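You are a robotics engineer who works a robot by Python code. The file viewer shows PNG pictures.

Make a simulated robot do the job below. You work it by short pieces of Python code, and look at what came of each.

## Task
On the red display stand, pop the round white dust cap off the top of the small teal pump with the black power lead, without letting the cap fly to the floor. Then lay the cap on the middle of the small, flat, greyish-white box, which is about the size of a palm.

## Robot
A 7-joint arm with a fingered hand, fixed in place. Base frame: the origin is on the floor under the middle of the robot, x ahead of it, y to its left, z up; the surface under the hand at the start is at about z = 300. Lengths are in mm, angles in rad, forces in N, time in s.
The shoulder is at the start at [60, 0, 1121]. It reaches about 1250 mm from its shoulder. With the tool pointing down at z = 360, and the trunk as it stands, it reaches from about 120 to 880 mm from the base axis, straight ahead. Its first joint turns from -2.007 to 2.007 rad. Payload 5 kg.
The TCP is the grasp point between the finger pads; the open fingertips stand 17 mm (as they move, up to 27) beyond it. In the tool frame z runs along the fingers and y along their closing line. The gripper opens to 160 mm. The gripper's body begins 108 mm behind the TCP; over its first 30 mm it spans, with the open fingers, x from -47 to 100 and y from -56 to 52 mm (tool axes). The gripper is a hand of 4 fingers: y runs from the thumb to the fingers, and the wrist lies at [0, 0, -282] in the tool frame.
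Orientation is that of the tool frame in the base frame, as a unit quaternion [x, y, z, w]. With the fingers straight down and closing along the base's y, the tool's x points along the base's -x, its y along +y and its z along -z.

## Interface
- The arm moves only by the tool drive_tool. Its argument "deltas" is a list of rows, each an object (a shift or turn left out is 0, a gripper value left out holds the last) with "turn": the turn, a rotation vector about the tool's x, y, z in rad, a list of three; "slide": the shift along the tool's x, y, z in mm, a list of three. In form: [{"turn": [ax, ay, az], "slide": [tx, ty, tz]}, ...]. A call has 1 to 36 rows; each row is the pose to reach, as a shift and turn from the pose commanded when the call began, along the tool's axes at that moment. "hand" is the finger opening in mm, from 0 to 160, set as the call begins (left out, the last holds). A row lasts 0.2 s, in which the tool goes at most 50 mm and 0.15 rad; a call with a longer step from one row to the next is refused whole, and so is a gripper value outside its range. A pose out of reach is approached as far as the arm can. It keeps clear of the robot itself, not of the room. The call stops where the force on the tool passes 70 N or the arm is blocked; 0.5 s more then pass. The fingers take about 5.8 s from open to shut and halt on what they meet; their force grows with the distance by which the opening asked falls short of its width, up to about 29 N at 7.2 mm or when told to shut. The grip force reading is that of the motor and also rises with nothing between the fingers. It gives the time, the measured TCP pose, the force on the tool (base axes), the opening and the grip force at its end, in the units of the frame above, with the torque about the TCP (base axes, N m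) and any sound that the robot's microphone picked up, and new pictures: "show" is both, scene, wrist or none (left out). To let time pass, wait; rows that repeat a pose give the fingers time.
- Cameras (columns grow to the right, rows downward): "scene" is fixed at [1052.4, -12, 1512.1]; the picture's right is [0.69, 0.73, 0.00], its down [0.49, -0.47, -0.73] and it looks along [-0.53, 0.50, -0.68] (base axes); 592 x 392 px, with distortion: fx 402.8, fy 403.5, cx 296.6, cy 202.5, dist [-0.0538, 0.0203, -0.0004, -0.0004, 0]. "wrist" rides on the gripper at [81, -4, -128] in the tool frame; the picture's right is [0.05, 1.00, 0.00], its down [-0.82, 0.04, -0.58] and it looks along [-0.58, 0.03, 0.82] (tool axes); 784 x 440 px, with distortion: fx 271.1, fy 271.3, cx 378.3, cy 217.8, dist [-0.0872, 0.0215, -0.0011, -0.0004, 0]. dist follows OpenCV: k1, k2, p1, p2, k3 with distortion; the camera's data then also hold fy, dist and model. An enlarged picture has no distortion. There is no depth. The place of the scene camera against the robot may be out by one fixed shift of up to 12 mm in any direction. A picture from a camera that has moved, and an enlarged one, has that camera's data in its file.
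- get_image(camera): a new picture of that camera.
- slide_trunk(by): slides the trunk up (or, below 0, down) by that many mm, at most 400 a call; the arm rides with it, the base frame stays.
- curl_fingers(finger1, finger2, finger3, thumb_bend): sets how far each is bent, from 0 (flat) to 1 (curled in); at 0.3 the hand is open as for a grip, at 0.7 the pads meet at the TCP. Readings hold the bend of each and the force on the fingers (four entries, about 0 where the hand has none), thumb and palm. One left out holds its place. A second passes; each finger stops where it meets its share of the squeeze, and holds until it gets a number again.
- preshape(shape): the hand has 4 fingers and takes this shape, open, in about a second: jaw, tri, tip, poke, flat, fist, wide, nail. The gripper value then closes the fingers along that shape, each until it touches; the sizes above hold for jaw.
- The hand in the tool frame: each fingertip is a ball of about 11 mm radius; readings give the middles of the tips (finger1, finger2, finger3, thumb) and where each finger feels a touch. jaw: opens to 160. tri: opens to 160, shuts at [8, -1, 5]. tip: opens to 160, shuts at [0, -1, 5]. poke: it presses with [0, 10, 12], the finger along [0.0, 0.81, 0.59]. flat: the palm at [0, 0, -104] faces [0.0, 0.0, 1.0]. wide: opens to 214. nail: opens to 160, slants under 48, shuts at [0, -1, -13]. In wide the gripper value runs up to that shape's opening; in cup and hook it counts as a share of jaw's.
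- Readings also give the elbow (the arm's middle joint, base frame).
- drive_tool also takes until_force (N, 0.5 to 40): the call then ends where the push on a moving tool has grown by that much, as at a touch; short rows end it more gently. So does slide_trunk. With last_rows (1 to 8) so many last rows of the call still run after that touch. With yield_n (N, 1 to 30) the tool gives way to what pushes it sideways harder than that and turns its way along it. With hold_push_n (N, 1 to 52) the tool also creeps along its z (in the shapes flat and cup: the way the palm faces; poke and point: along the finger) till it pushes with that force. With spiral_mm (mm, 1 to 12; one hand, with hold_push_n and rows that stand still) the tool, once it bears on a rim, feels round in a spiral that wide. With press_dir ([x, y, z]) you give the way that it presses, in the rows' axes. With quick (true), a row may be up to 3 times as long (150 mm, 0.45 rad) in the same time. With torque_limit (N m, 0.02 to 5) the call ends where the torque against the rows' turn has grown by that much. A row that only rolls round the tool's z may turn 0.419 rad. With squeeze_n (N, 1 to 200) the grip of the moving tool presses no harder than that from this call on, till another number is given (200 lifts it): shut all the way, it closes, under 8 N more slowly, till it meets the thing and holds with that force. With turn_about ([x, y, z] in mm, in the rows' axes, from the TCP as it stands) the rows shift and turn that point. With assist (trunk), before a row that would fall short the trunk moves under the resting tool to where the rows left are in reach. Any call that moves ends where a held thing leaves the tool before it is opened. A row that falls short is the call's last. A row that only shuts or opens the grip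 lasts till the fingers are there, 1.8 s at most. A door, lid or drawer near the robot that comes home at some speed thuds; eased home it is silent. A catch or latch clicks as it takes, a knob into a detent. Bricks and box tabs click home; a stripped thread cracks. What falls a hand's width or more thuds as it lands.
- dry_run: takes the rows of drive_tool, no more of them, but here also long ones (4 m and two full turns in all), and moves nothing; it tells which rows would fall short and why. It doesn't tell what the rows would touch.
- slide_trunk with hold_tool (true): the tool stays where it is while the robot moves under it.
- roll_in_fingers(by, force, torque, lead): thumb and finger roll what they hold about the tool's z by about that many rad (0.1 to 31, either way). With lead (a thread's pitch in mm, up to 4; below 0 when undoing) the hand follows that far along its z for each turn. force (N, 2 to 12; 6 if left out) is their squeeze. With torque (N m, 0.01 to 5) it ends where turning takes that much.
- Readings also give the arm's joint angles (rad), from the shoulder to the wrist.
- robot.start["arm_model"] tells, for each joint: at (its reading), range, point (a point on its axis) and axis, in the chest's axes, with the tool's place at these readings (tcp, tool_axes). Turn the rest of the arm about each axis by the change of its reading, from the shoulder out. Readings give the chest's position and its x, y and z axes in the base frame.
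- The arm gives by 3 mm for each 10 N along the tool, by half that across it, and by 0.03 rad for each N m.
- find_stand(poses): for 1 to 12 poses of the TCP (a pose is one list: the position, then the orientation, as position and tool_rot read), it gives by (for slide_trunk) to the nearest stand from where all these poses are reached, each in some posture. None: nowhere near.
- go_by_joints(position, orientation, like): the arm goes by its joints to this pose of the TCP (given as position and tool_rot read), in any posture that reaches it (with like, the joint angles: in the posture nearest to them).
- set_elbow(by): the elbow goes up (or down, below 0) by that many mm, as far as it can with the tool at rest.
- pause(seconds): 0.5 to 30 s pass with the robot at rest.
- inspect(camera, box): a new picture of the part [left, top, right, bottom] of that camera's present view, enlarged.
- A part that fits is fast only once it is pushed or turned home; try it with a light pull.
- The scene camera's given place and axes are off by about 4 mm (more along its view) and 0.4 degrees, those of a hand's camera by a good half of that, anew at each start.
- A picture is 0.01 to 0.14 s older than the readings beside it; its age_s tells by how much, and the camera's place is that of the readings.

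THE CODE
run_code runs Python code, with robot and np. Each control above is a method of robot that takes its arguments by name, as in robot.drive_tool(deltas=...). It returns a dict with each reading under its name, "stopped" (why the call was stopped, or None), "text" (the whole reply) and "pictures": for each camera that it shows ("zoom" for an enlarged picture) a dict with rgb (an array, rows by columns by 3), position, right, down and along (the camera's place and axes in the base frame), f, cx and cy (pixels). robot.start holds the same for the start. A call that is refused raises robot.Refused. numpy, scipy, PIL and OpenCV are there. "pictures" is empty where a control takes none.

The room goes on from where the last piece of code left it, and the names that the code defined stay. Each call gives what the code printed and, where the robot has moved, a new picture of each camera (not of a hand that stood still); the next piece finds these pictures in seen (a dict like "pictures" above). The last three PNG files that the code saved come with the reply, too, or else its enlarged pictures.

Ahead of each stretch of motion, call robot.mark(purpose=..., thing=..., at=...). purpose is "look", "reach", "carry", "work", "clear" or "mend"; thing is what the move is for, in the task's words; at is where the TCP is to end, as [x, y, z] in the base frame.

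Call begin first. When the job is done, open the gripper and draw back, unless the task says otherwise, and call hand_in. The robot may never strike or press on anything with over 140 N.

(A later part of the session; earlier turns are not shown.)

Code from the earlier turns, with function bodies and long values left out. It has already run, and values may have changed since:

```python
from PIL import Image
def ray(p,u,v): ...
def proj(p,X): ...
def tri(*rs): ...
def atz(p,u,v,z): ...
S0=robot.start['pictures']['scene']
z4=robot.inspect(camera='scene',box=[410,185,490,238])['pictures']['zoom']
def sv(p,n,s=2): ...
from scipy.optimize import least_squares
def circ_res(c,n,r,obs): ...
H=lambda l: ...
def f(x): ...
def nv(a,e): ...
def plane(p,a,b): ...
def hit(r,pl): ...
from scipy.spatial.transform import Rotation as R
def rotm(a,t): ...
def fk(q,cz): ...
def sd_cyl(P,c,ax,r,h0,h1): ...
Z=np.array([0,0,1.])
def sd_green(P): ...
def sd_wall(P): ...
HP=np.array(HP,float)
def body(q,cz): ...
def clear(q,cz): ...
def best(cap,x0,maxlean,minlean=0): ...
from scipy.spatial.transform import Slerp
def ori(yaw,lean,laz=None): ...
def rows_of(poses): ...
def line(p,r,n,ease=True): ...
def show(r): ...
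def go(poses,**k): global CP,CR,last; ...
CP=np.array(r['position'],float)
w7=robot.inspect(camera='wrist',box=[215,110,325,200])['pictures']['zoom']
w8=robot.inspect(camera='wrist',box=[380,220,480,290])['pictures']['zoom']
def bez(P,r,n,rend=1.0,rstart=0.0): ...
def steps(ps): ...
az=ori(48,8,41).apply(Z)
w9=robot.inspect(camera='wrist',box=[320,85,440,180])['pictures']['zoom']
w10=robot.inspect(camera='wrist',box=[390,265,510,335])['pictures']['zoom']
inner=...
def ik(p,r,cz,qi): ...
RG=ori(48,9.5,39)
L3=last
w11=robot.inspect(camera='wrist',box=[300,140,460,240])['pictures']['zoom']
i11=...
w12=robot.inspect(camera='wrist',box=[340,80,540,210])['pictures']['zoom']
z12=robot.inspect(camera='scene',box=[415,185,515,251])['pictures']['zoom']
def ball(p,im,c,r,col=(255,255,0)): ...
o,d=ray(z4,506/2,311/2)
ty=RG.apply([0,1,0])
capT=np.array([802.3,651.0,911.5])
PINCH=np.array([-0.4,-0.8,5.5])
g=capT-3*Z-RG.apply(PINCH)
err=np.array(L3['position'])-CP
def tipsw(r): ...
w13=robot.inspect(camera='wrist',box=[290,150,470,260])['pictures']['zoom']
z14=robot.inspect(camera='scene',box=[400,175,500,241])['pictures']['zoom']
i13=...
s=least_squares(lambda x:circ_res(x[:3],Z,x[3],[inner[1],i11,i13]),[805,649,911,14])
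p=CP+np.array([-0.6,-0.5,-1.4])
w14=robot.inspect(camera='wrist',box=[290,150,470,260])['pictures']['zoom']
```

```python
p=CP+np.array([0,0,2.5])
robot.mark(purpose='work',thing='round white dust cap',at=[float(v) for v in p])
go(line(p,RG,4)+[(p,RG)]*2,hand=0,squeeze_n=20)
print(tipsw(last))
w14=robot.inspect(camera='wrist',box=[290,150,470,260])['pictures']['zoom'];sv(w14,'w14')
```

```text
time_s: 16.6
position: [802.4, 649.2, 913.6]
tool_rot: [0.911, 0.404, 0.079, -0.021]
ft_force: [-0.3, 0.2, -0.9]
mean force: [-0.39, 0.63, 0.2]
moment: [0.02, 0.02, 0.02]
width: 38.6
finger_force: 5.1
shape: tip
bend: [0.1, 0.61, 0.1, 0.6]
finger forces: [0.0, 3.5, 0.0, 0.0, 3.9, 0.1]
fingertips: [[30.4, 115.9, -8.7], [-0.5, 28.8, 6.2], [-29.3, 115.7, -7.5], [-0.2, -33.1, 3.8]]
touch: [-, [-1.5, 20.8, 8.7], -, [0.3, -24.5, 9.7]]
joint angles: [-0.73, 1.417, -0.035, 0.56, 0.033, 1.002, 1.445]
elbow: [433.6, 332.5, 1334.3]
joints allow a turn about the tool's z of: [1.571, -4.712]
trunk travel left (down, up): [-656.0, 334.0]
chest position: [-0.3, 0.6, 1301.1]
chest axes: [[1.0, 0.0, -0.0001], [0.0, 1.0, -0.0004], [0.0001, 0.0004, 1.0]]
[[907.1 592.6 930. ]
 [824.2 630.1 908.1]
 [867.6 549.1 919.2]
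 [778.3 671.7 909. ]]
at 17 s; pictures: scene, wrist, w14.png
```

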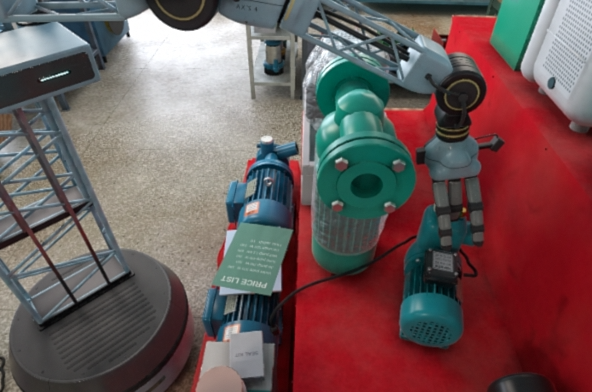

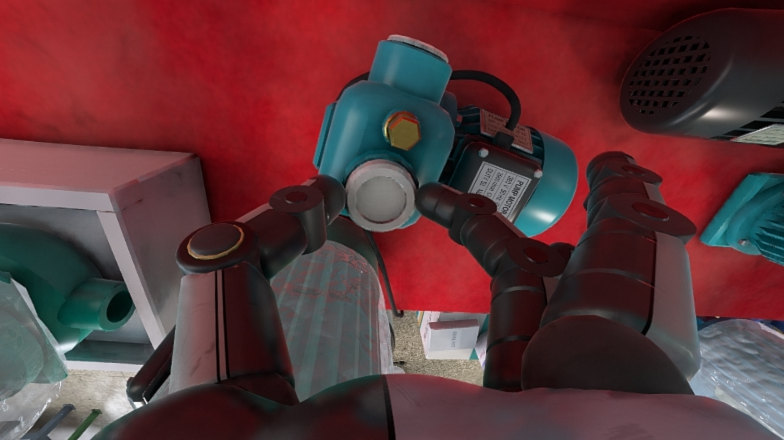

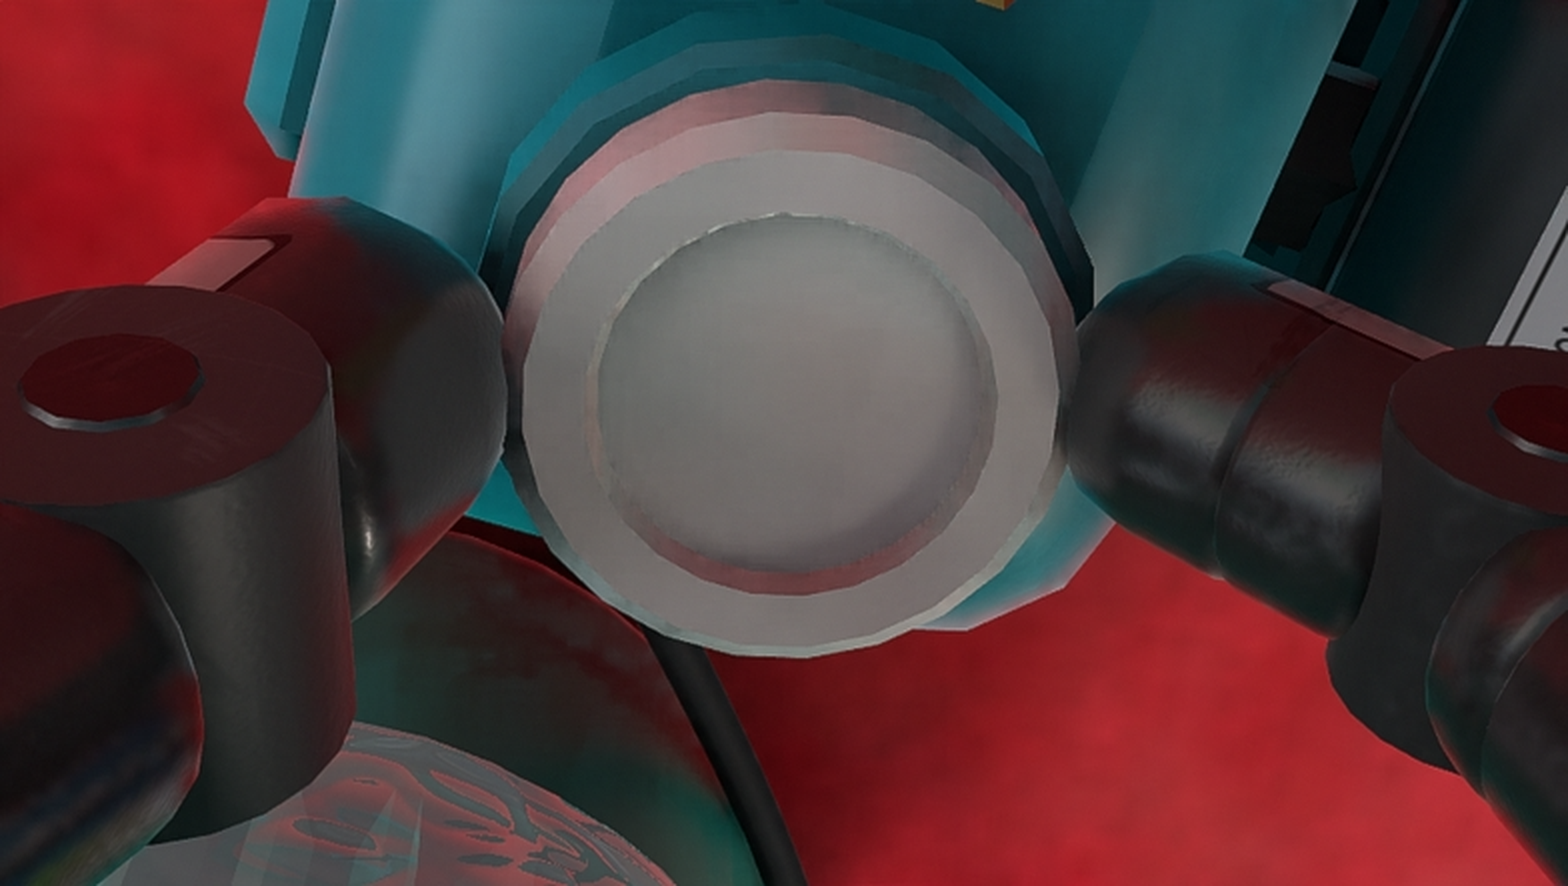

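```python
p=CP+np.array([0.3,0.4,2.5])
robot.mark(purpose='work',thing='round white dust cap',at=[float(v) for v in p])
go(line(p,RG,4)+[(p,RG)]*2,hand=0,squeeze_n=20)
print(CP,tipsw(last))
w14=robot.inspect(camera='wrist',box=[290,150,470,260])['pictures']['zoom'];sv(w14,'w14')
```

```text
time_s: 18.3
position: [803.7, 649.1, 917.3]
tool_rot: [0.911, 0.404, 0.079, -0.021]
ft_force: [0.5, -0.4, 0.2]
mean force: [0.06, 0.24, -0.21]
moment: [0.01, 0.0, 0.03]
width: 37.4
finger_force: 8.5
shape: tip
bend: [0.23, 0.61, 0.24, 0.6]
finger forces: [0.1, 8.4, 0.0, 0.1, 8.4, 0.0]
fingertips: [[29.8, 100.1, 1.6], [-0.5, 28.8, 6.2], [-29.8, 98.2, 2.9], [-0.2, -31.3, 4.1]]
touch: [-, [0.0, 21.0, 6.0], -, [1.3, -21.2, 4.7]]
joint angles: [-0.73, 1.412, -0.037, 0.564, 0.033, 1.002, 1.445]
elbow: [433.6, 331.8, 1338.7]
joints allow a turn about the tool's z of: [1.571, -4.712]
trunk travel left (down, up): [-656.0, 334.0]
chest position: [-0.2, 0.6, 1301.1]
chest axes: [[1.0, -0.0001, -0.0001], [0.0001, 1.0, -0.0004], [0.0001, 0.0004, 1.0]]
heard: pop
[802.26510364 650.69451462 918.26055356] [[897.6 603.8 923.1]
 [825.5 630.  911.8]
 [857.  561.5 912.2]
 [780.9 670.4 912.4]]
at 18 s; pictures: scene, wrist, w14.png
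```

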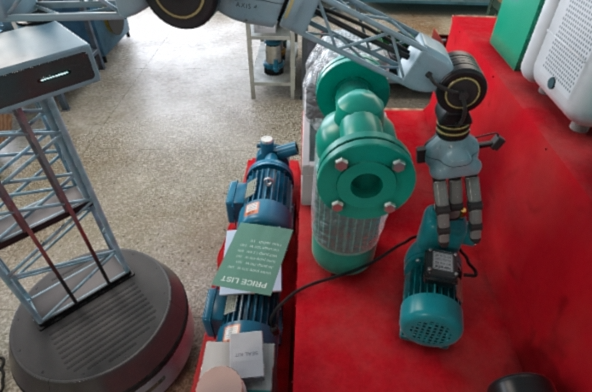

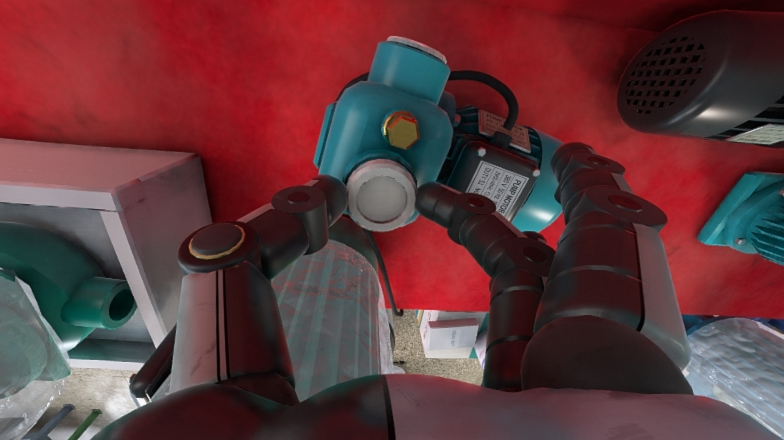

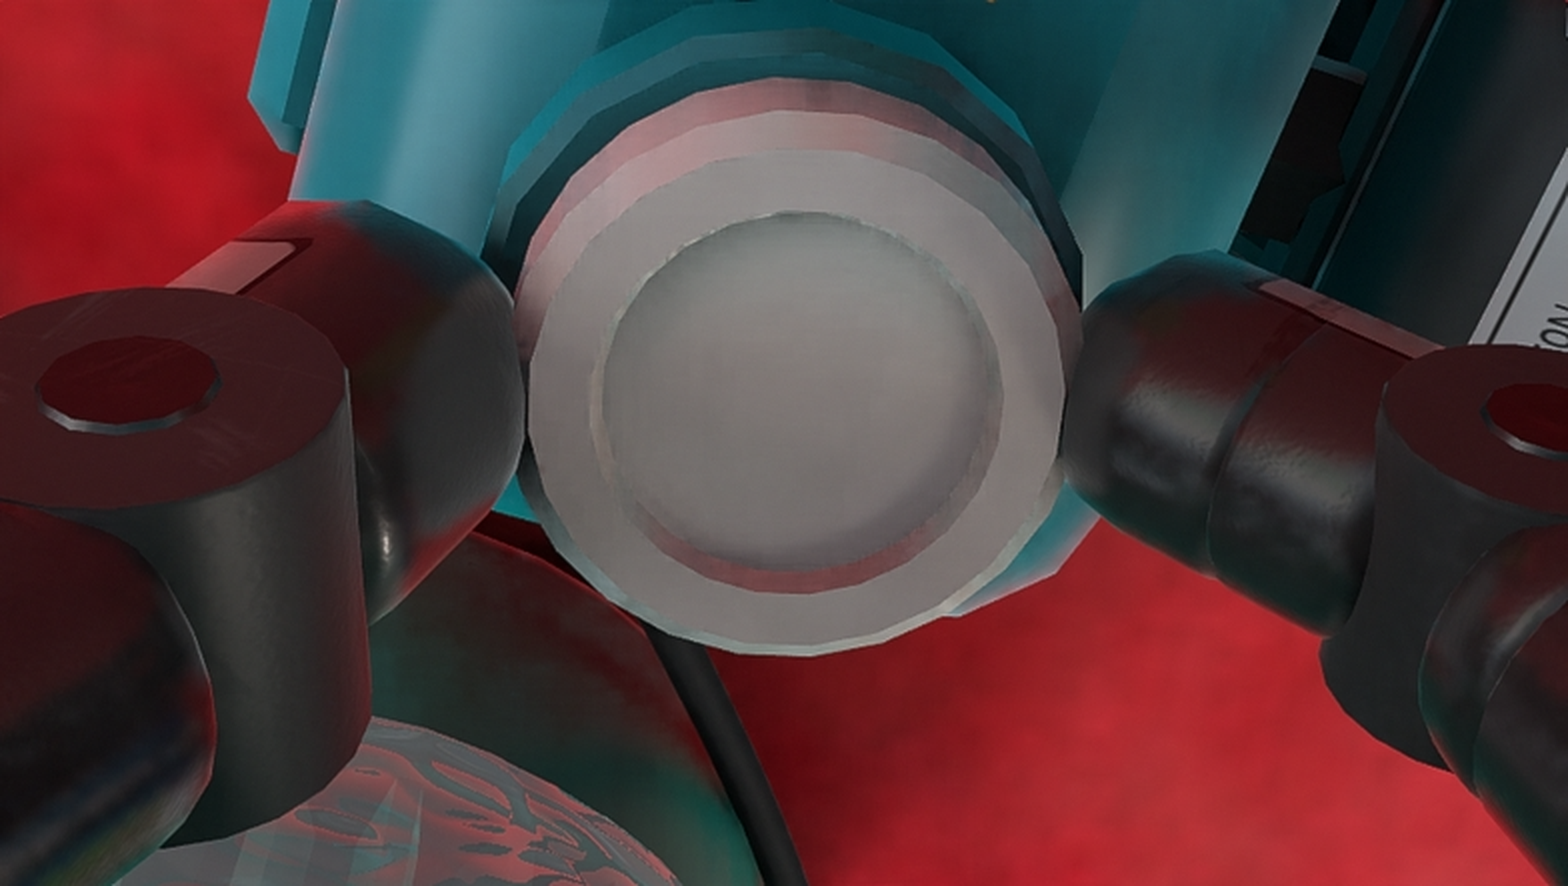

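```python
ps=[(CP+np.array([0,0,h]),RG) for h in (2,5,9,14,20,27)]
ps+=[(ps[-1][0]-az*h,RG) for h in (9,19,28,34)]
robot.mark(purpose='work',thing='round white dust cap',at=[float(v) for v in ps[-1][0]])
go(ps,squeeze_n=10)
w14=robot.inspect(camera='wrist',box=[280,100,480,260])['pictures']['zoom'];sv(w14,'w14')
z14=robot.inspect(camera='scene',box=[400,165,510,241])['pictures']['zoom'];sv(z14,'z14')
```

```text
time_s: 20.9
position: [801.8, 647.2, 978.2]
tool_rot: [0.911, 0.404, 0.079, -0.021]
ft_force: [-0.2, -0.2, 0.2]
moment: [0.0, -0.01, 0.0]
width: 37.4
finger_force: 4.6
shape: tip
bend: [0.21, 0.61, 0.21, 0.6]
finger forces: [0.1, 4.7, 0.1, 0.0, 4.6, 0.0]
fingertips: [[29.8, 101.6, 0.4], [-0.5, 28.8, 6.2], [-30.2, 102.4, 0.7], [0.1, -32.2, 4.0]]
touch: [-, [-0.3, 20.8, 5.6], -, [0.2, -21.1, 4.8]]
joint angles: [-0.731, 1.312, -0.038, 0.637, 0.033, 1.028, 1.443]
elbow: [431.2, 327.6, 1387.6]
joints allow a turn about the tool's z of: [1.745, -4.712]
trunk travel left (down, up): [-656.0, 334.0]
chest position: [-0.1, 0.7, 1301.1]
chest axes: [[1.0, 0.0, -0.0002], [0.0, 1.0, -0.0004], [0.0002, 0.0004, 1.0]]
at 21 s; pictures: scene, wrist, w14.png, z14.png
```

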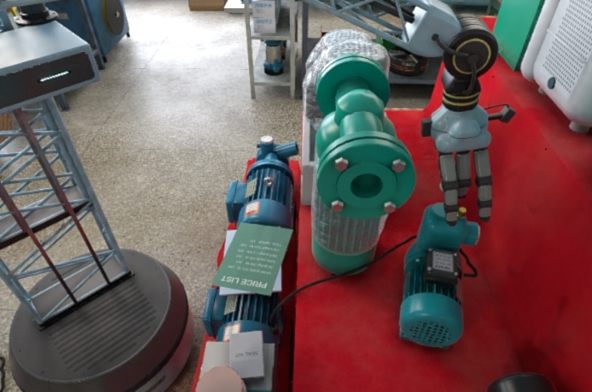

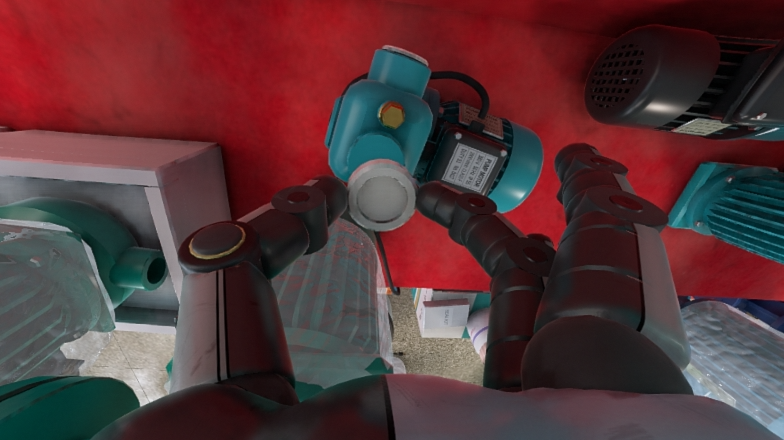

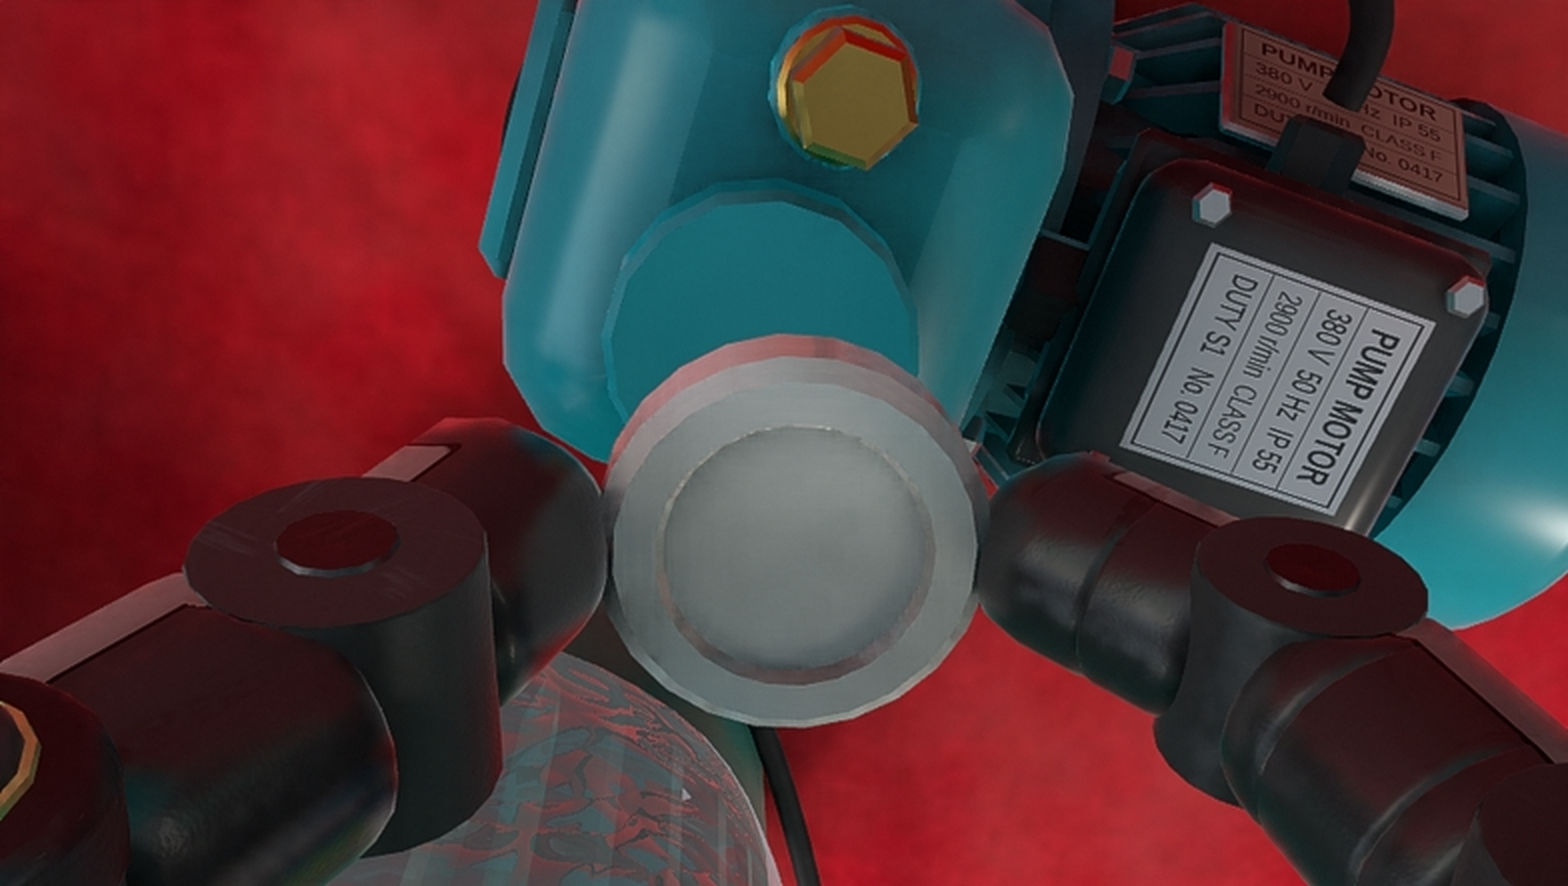

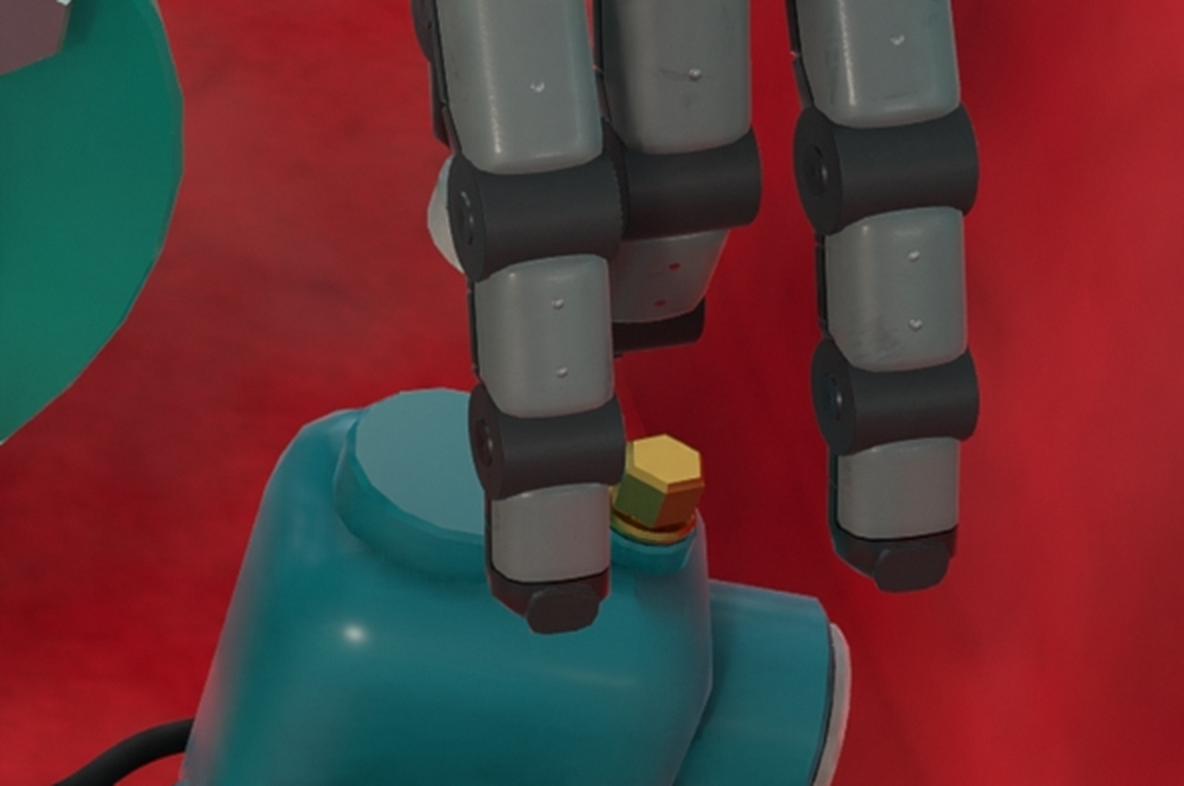

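```python
from scipy.interpolate import splprep,splev,BSpline
BOX=np.mean([[638.9,256.3,649.5],[596.3,197.2,647.9],[723.4,192.4,649.],[682.1,134.5,647.8]],0);print(BOX)
RP=R.from_rotvec(np.radians(-86)*Z)*RG
place=BOX+13*Z-RP.apply(PINCH);above=place+45*Z
ctrl=np.array([CP,CP-110*az,CP-255*az,[730,450,1262],[668,225,1215],[above[0],above[1],950],above])
k=3;kn=np.r_[[0]*k,np.linspace(0,1,len(ctrl)-k+1),[1]*k];C=BSpline(kn,ctrl,k)(np.linspace(0,1,600))
L=np.r_[0,np.cumsum(np.linalg.norm(np.diff(C,axis=0),axis=1))];print(L[-1]);L/=L[-1]
n=36;tt=np.arange(1,n+1)/n;tt=0.4*tt+0.6*(0.5-0.5*np.cos(np.pi*tt));sl=Slerp([0,1],R.concatenate([RG,RP]))
def sm(x):x=np.clip(x,0,1);return 0.5*x+0.5*(x*x*(3-2*x))
ps=[(np.array([np.interp(s,L,C[:,j]) for j in range(3)]),sl(float(sm((s-0.2)/0.65)))) for s in tt]
FT=np.array([(30,102,1,13),(-30,102,1,13),(30,90,-30,14),(-30,90,-30,14),(0,30,6,13),(0,-32,4,13),(-60,0,-130,15)],float);ALL=np.vstack([HP,FT])
q=np.array(last['joint angles']);cl=[];ca=[];ct=[]
for p,r in ps:
    X=r.apply(ALL[:,:3])+p;cl.append(int((sd_green(X)-ALL[:,3]).min()));ct.append(int((sd_cyl(X,np.array([722,96,0]),Z,50,600,742)-ALL[:,3]).min()))
    q,e=ik(p,r,1301,q);ca.append(int(clear(q,1301).min()))
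X=RP.apply(ALL[:,:3])+place
print(steps(ps),cl,ca,ct[-6:],(sd_cyl(X,np.array([722,96,0]),Z,50,600,742)-ALL[:,3]).min(),q.round(2),sep='\n')
d=robot.dry_run(deltas=rows_of(ps));print(d['text'])
if 'every row is in reach' in d['text'] and min(cl[8:])>25 and min(cl)>=cl[0]-3:
    robot.mark(purpose='carry',thing='round white dust cap',at=[float(v) for v in place])
    go(ps)
```

```text
[660.175 195.1   648.55 ]
1084.8138162712064
(np.float64(40.35289901218239), 0.107449497780199)
[39, 45, 45, 45, 45, 46, 48, 54, 63, 70, 75, 81, 84, 82, 82, 82, 83, 85, 87, 91, 95, 89, 85, 87, 93, 99, 96, 98, 106, 106, 103, 103, 105, 107, 110, 114]
[40, 45, 45, 45, 47, 54, 65, 78, 94, 109, 119, 126, 131, 138, 148, 143, 140, 134, 123, 111, 99, 89, 85, 87, 93, 99, 96, 98, 106, 106, 103, 103, 105, 107, 110, 113]
[68, 55, 44, 39, 39, 35]
30.62156986199561
[-0.48  1.22 -0.12  1.74 -0.33  0.14  3.  ]
every row is in reach
fingertips at the last pose, as now bent (base frame): [[620.0, 95.0, 718.0], [643.0, 170.0, 706.0], [574.0, 131.0, 708.0], [680.0, 218.0, 707.0]]
time_s: 28.5
position: [662.2, 194.2, 711.3]
tool_rot: [0.942, -0.324, 0.072, 0.039]
ft_force: [-0.5, -0.6, -1.1]
moment: [-0.02, -0.02, 0.01]
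width: 37.9
finger_force: 4.3
shape: tip
bend: [0.21, 0.61, 0.2, 0.6]
finger forces: [0.1, 4.7, 0.0, 0.0, 4.7, 0.0]
fingertips: [[29.8, 101.6, 0.4], [-0.5, 28.8, 6.2], [-30.2, 102.4, 0.7], [0.1, -32.2, 4.0]]
touch: [-, [-0.7, 20.8, 5.5], -, [0.8, -20.2, 5.5]]
joint angles: [-0.567, 1.236, -0.232, 1.733, 0.415, 0.154, 2.321]
elbow: [473.2, 252.8, 1425.9]
joints allow a turn about the tool's z of: [1.396, -6.283]
the upper arm leant on something, up to 6 N
trunk travel left (down, up): [-656.0, 334.0]
chest position: [-0.4, 0.4, 1301.0]
chest axes: [[1.0, 0.0, 0.0], [0.0, 1.0, -0.0002], [0.0, 0.0002, 1.0]]
at 29 s; pictures: scene, wrist
```

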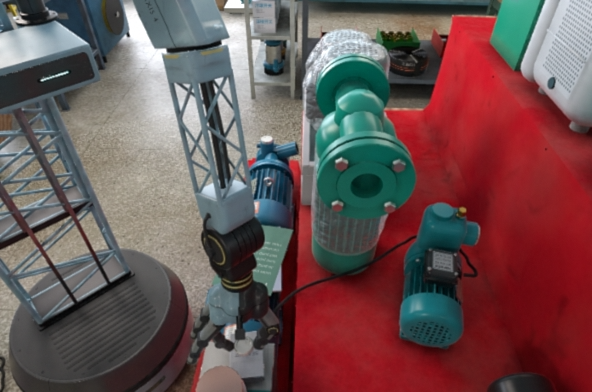

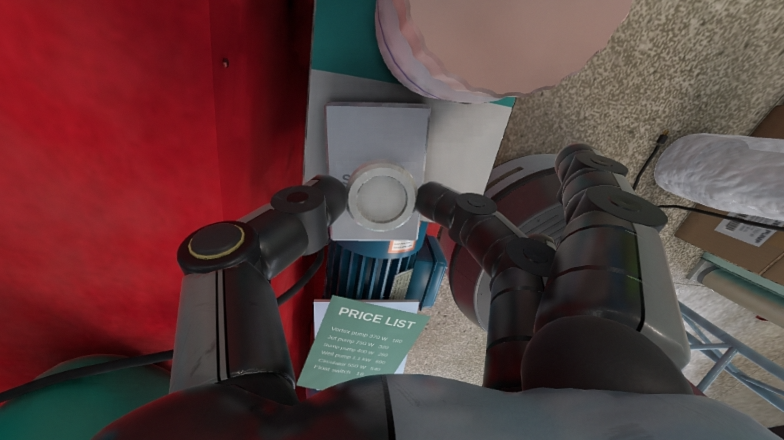

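```python
S5=seen['scene'];L5=last
a=S0['rgb'].astype(float);b=S5['rgb'].astype(float);b*=a.mean()/b.mean()
Image.fromarray(np.clip(np.abs(a-b)*4,0,255).astype(np.uint8)).resize((1184,784)).save('diff.png')
w15=robot.inspect(camera='wrist',box=[260,80,520,260])['pictures']['zoom'];sv(w15,'w15')
z15=robot.inspect(camera='scene',box=[170,280,320,392])['pictures']['zoom'];sv(z15,'z15')
q=np.array([-0.731, 1.312, -0.038, 0.637, 0.033, 1.028, 1.443])
for i,(p,r) in enumerate(ps):
    q,e=ik(p,r,1301,q)
    if i%3==2:print(i,p.round(),q.round(2),fk(q,1301)[2][3].round())
print([k for k in L5])
```

```text
2 [ 794.  643. 1026.] [-0.73  1.22 -0.04  0.72  0.03  1.03  1.44] [ 421.  323. 1431.]
5 [ 786.  635. 1093.] [-0.73  1.12 -0.04  0.78  0.03  1.07  1.44] [ 409.  313. 1480.]
8 [ 774.  613. 1177.] [-0.73  0.98 -0.04  0.87  0.03  1.12  1.43] [ 390.  291. 1542.]
11 [ 751.  538. 1240.] [-0.69  0.77 -0.04  1.13  0.01  1.07  1.52] [ 355.  240. 1628.]
14 [ 723.  427. 1248.] [-0.61  0.59 -0.04  1.45 -0.03  0.95  1.7 ] [ 316.  179. 1693.]
17 [ 693.  316. 1218.] [-0.52  0.47 -0.04  1.72 -0.08  0.81  1.95] [ 291.  131. 1726.]
20 [ 672.  241. 1129.] [-0.45  0.5  -0.04  1.9  -0.16  0.62  2.27] [ 312.  121. 1717.]
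23 [ 664.  211. 1019.] [-0.43  0.66 -0.04  1.95 -0.26  0.46  2.63] [ 370.  139. 1670.]
26 [661. 200. 916.] [-0.42  0.84 -0.04  1.92 -0.38  0.34  2.93] [ 426.  161. 1604.]
29 [660. 196. 828.] [-0.45  1.   -0.08  1.86 -0.37  0.24  3.  ] [ 461.  189. 1535.]
32 [659. 195. 759.] [-0.47  1.13 -0.11  1.8  -0.35  0.18  3.  ] [ 481.  209. 1476.]
35 [659. 195. 712.] [-0.48  1.22 -0.12  1.74 -0.33  0.14  3.  ] [ 491.  220. 1432.]
['stopped', 'text', 'time_s', 'position', 'tool_rot', 'ft_force', 'moment', 'width', 'finger_force', 'shape', 'bend', 'finger forces', 'fingertips', 'touch', 'joint angles', 'elbow', "joints allow a turn about the tool's z of", 'the upper arm leant on something, up to 6 N', 'trunk travel left (down, up)', 'chest position', 'chest axes', 'pictures']
at 30 s; pictures: diff.png, w15.png, z15.png
```

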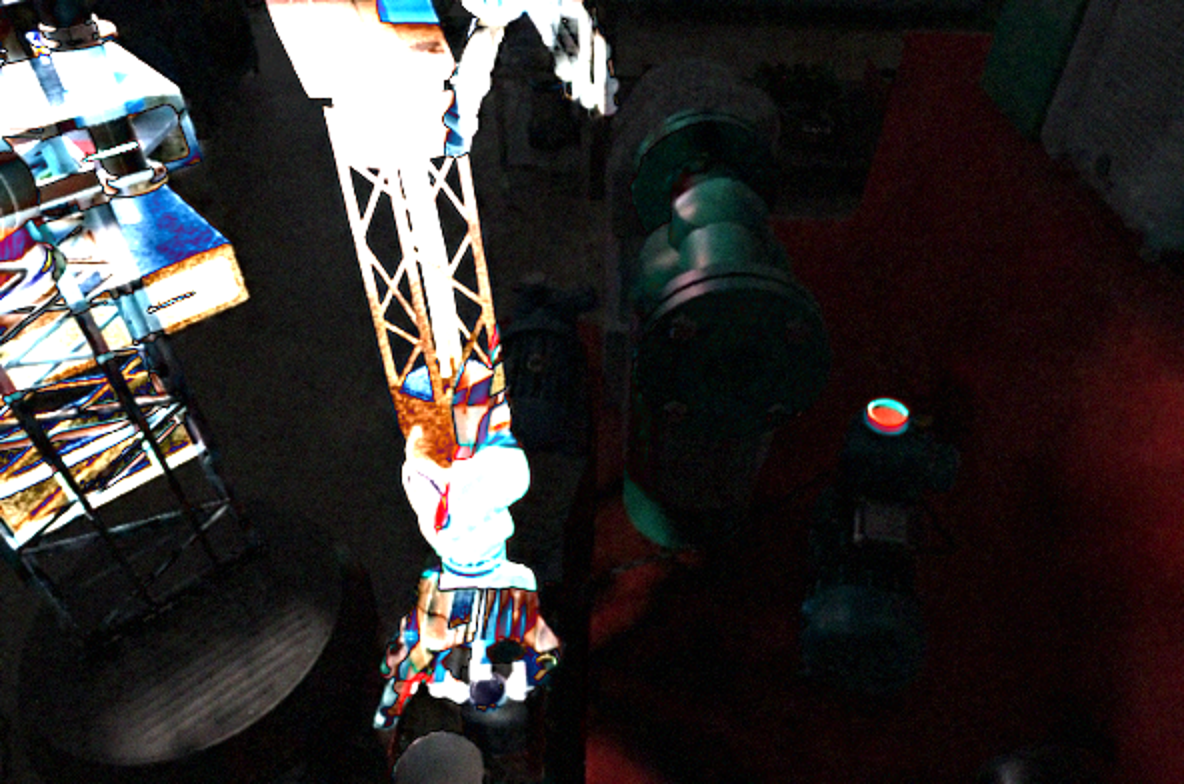

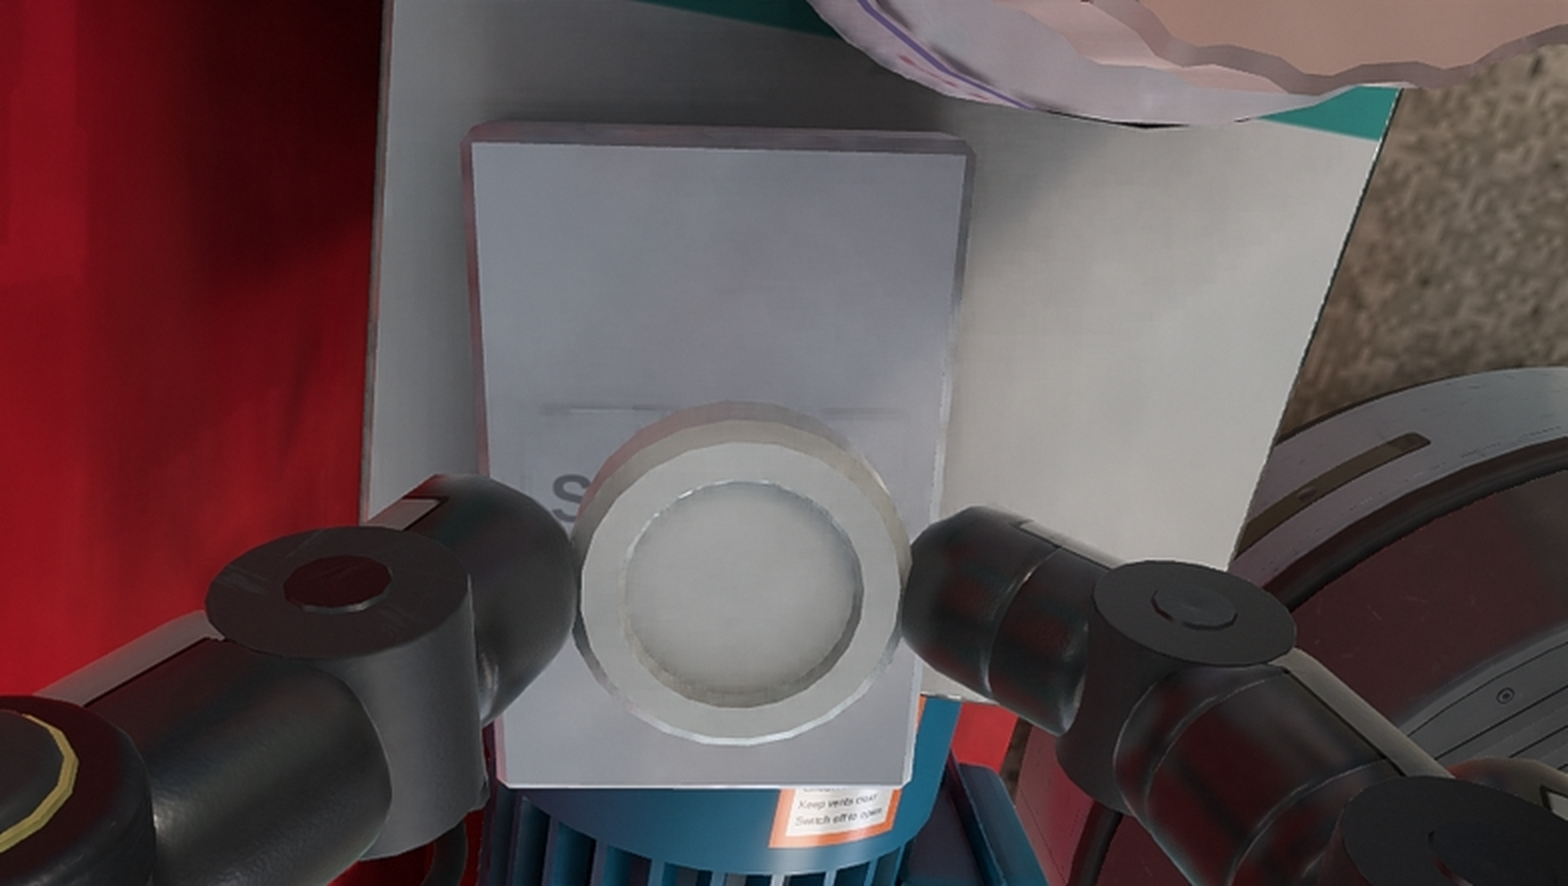

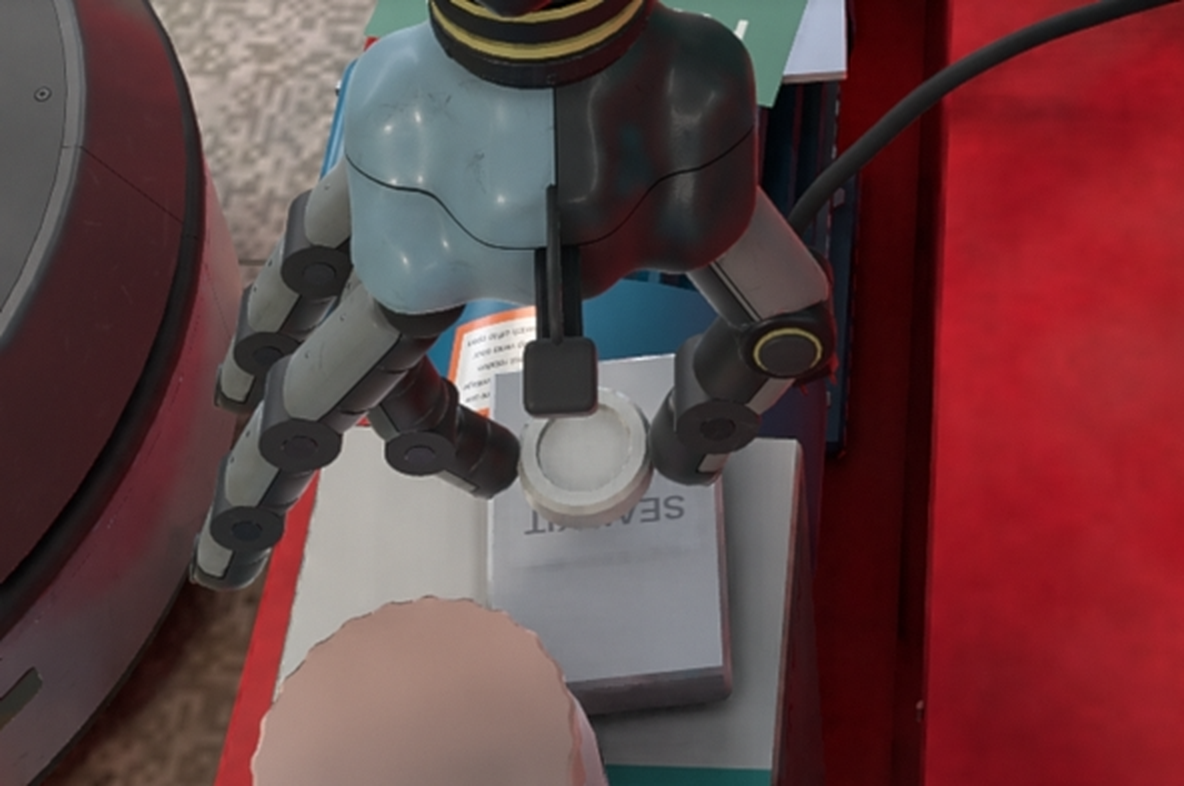

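```python
r=robot.pause(seconds=0.5);print(r['text'])
cs_=[]
for b,c,d in [((1040,440),(414,333),(510,783)),((838,303),(410,590),(902,782)),((888,660),(912,305),(472,142)),((697,541),(890,558),(966,155))]:
    X,e=tri(ray(w7,b[0]/2,b[1]/2),ray(w10,c[0]/2,c[1]/2),ray(w15,d[0]/2,d[1]/2));print(X,e);cs_.append(atz(w15,d[0]/2,d[1]/2,649))
bc=np.mean(cs_,0);print(np.array(cs_),bc)
i15=(w15,H([(618,595),(650,517),(742,479),(835,520),(864,595),(832,670),(745,708),(655,675)]))
s=least_squares(lambda x:circ_res(x[:3],Z,14.3,[i15]),[660,195,711]);print('cap top',s.x.round(1),s.fun.round(1));ct_=s.x
z16=robot.inspect(camera='scene',box=[0,0,300,200])['pictures']['zoom'];sv(z16,'z16')
```

```text
time_s: 30.9
position: [662.1, 194.1, 711.3]
tool_rot: [0.942, -0.324, 0.072, 0.039]
ft_force: [0.1, -0.7, -0.1]
mean force: [0.11, 0.14, -0.01]
moment: [-0.01, 0.0, 0.0]
width: 37.9
finger_force: 4.3
shape: tip
bend: [0.21, 0.61, 0.2, 0.6]
finger forces: [0.1, 4.7, 0.0, 0.0, 4.6, 0.0]
fingertips: [[29.8, 101.6, 0.4], [-0.5, 28.8, 6.2], [-30.4, 103.4, 0.3], [0.1, -32.2, 4.0]]
touch: [-, [0.0, 21.2, 6.2], -, [1.2, -21.5, 5.3]]
joint angles: [-0.567, 1.236, -0.23, 1.733, 0.415, 0.152, 2.321]
elbow: [475.0, 253.4, 1424.8]
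trunk travel left (down, up): [-656.0, 334.0]
chest position: [-0.3, 0.4, 1301.0]
chest axes: [[1.0, 0.0, -0.0001], [0.0, 1.0, -0.0002], [0.0001, 0.0002, 1.0]]
[637.6 256.4 650.8] [0.9, 1.8, 2.5]
[595.4 198.7 650.9] [0.7, 2.1, 1.8]
[722.2 192.9 649.9] [0.5, 1.4, 1.8]
[680.4 135.8 650.1] [0.5, 2.3, 2.7]
[[634.3 256.9 649. ]
 [592.1 199.3 649. ]
 [720.4 193.1 649. ]
 [677.5 135.5 649. ]] [656.075 196.2   649.   ]
cap top [662.6 189.6 712.6] [-0.1  0.5  0.2 -0.6  0.   0.5  0.3 -0.7]
at 31 s; pictures: scene, wrist, z16.png
```

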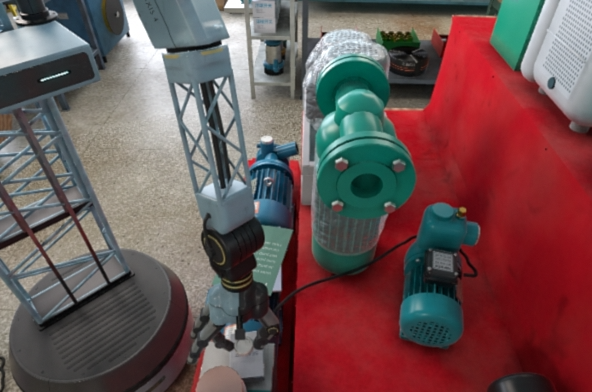

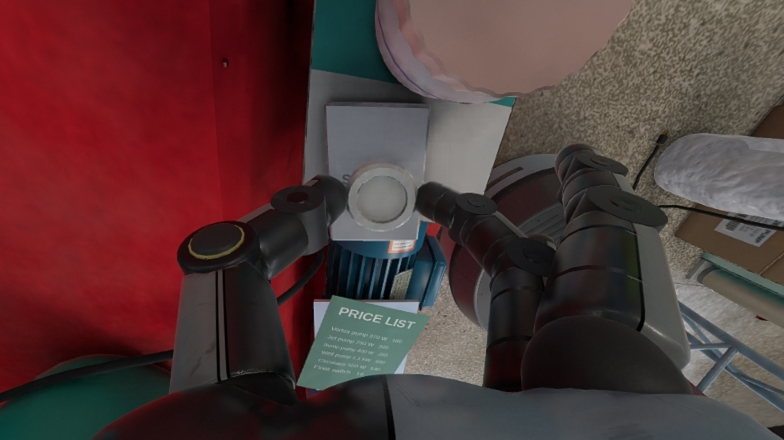

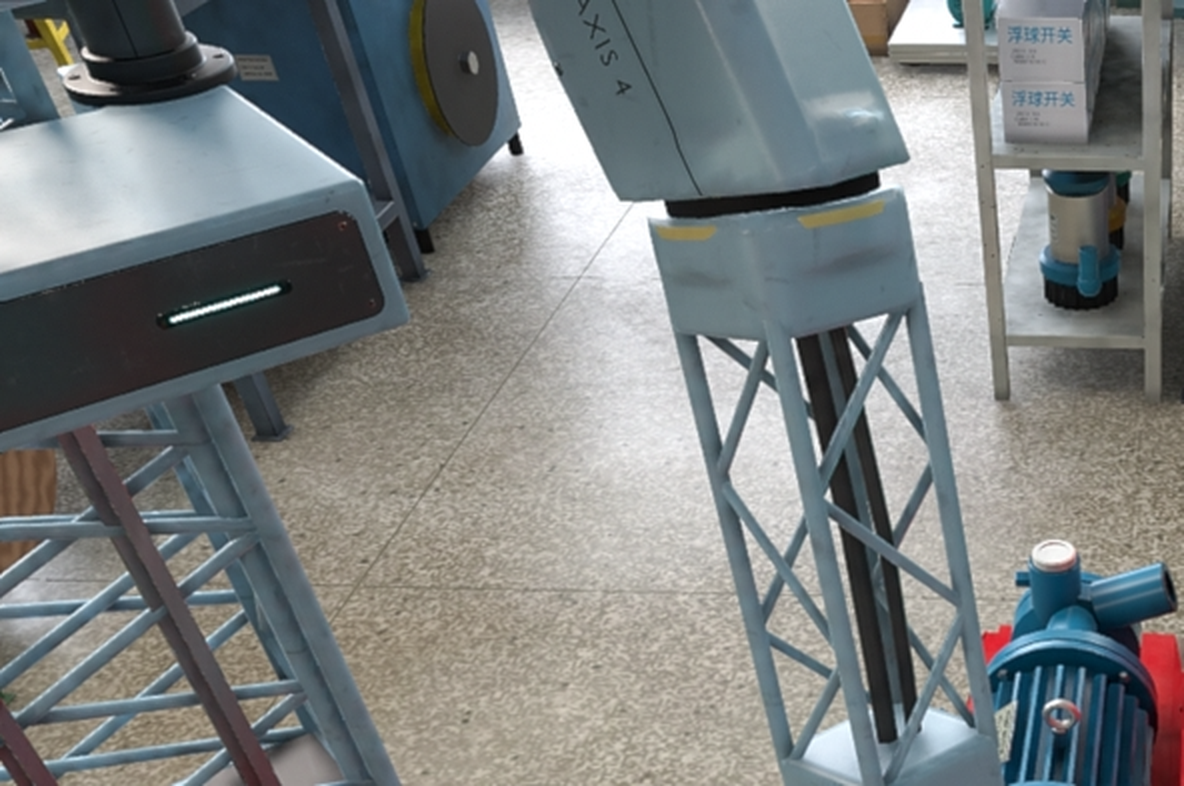

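```python
p1=CP+np.array([-4,5.4,-38.])
ps=line(p1,RP,8)+[(p1-Z*h,RP) for h in np.arange(1,12)]
robot.mark(purpose='carry',thing='round white dust cap',at=[float(v) for v in p1-7*Z])
go(ps,until_force=2)
print(tipsw(last))
w16=robot.inspect(camera='wrist',box=[260,90,520,290])['pictures']['zoom'];sv(w16,'w16')
z17=robot.inspect(camera='scene',box=[185,310,305,392])['pictures']['zoom'];sv(z17,'z17')
```

```text
time_s: 33.8
position: [655.1, 201.3, 673.5]
tool_rot: [0.942, -0.326, 0.072, 0.037]
ft_force: [-0.7, -0.6, 0.4]
moment: [0.03, -0.01, 0.04]
width: 37.4
finger_force: 5.6
shape: tip
bend: [0.23, 0.61, 0.24, 0.6]
finger forces: [0.0, 5.5, 0.1, 0.0, 6.5, 0.0]
fingertips: [[30.2, 100.3, 2.9], [-0.5, 28.8, 6.2], [-29.6, 98.3, 1.7], [0.2, -31.6, 4.2]]
touch: [-, [0.3, 20.8, 6.1], -, [0.2, -24.3, 6.7]]
joint angles: [-0.572, 1.309, -0.218, 1.684, 0.436, 0.129, 2.323]
elbow: [480.2, 257.7, 1388.3]
joints allow a turn about the tool's z of: [1.396, -6.283]
trunk travel left (down, up): [-656.0, 334.0]
chest position: [-0.3, 0.4, 1301.0]
chest axes: [[1.0, 0.0, -0.0001], [0.0, 1.0, -0.0002], [0.0001, 0.0002, 1.0]]
stopped in row 11: the force on the tool changed by as much as was asked; the commanded pose now lies on the row's line, as far along as the tool got
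[[616.8 103.9 677.7]
 [637.6 178.3 668. ]
 [571.4 142.  669.3]
 [675.3 225.5 668.7]]
at 34 s; pictures: scene, wrist, w16.png, z17.png
```

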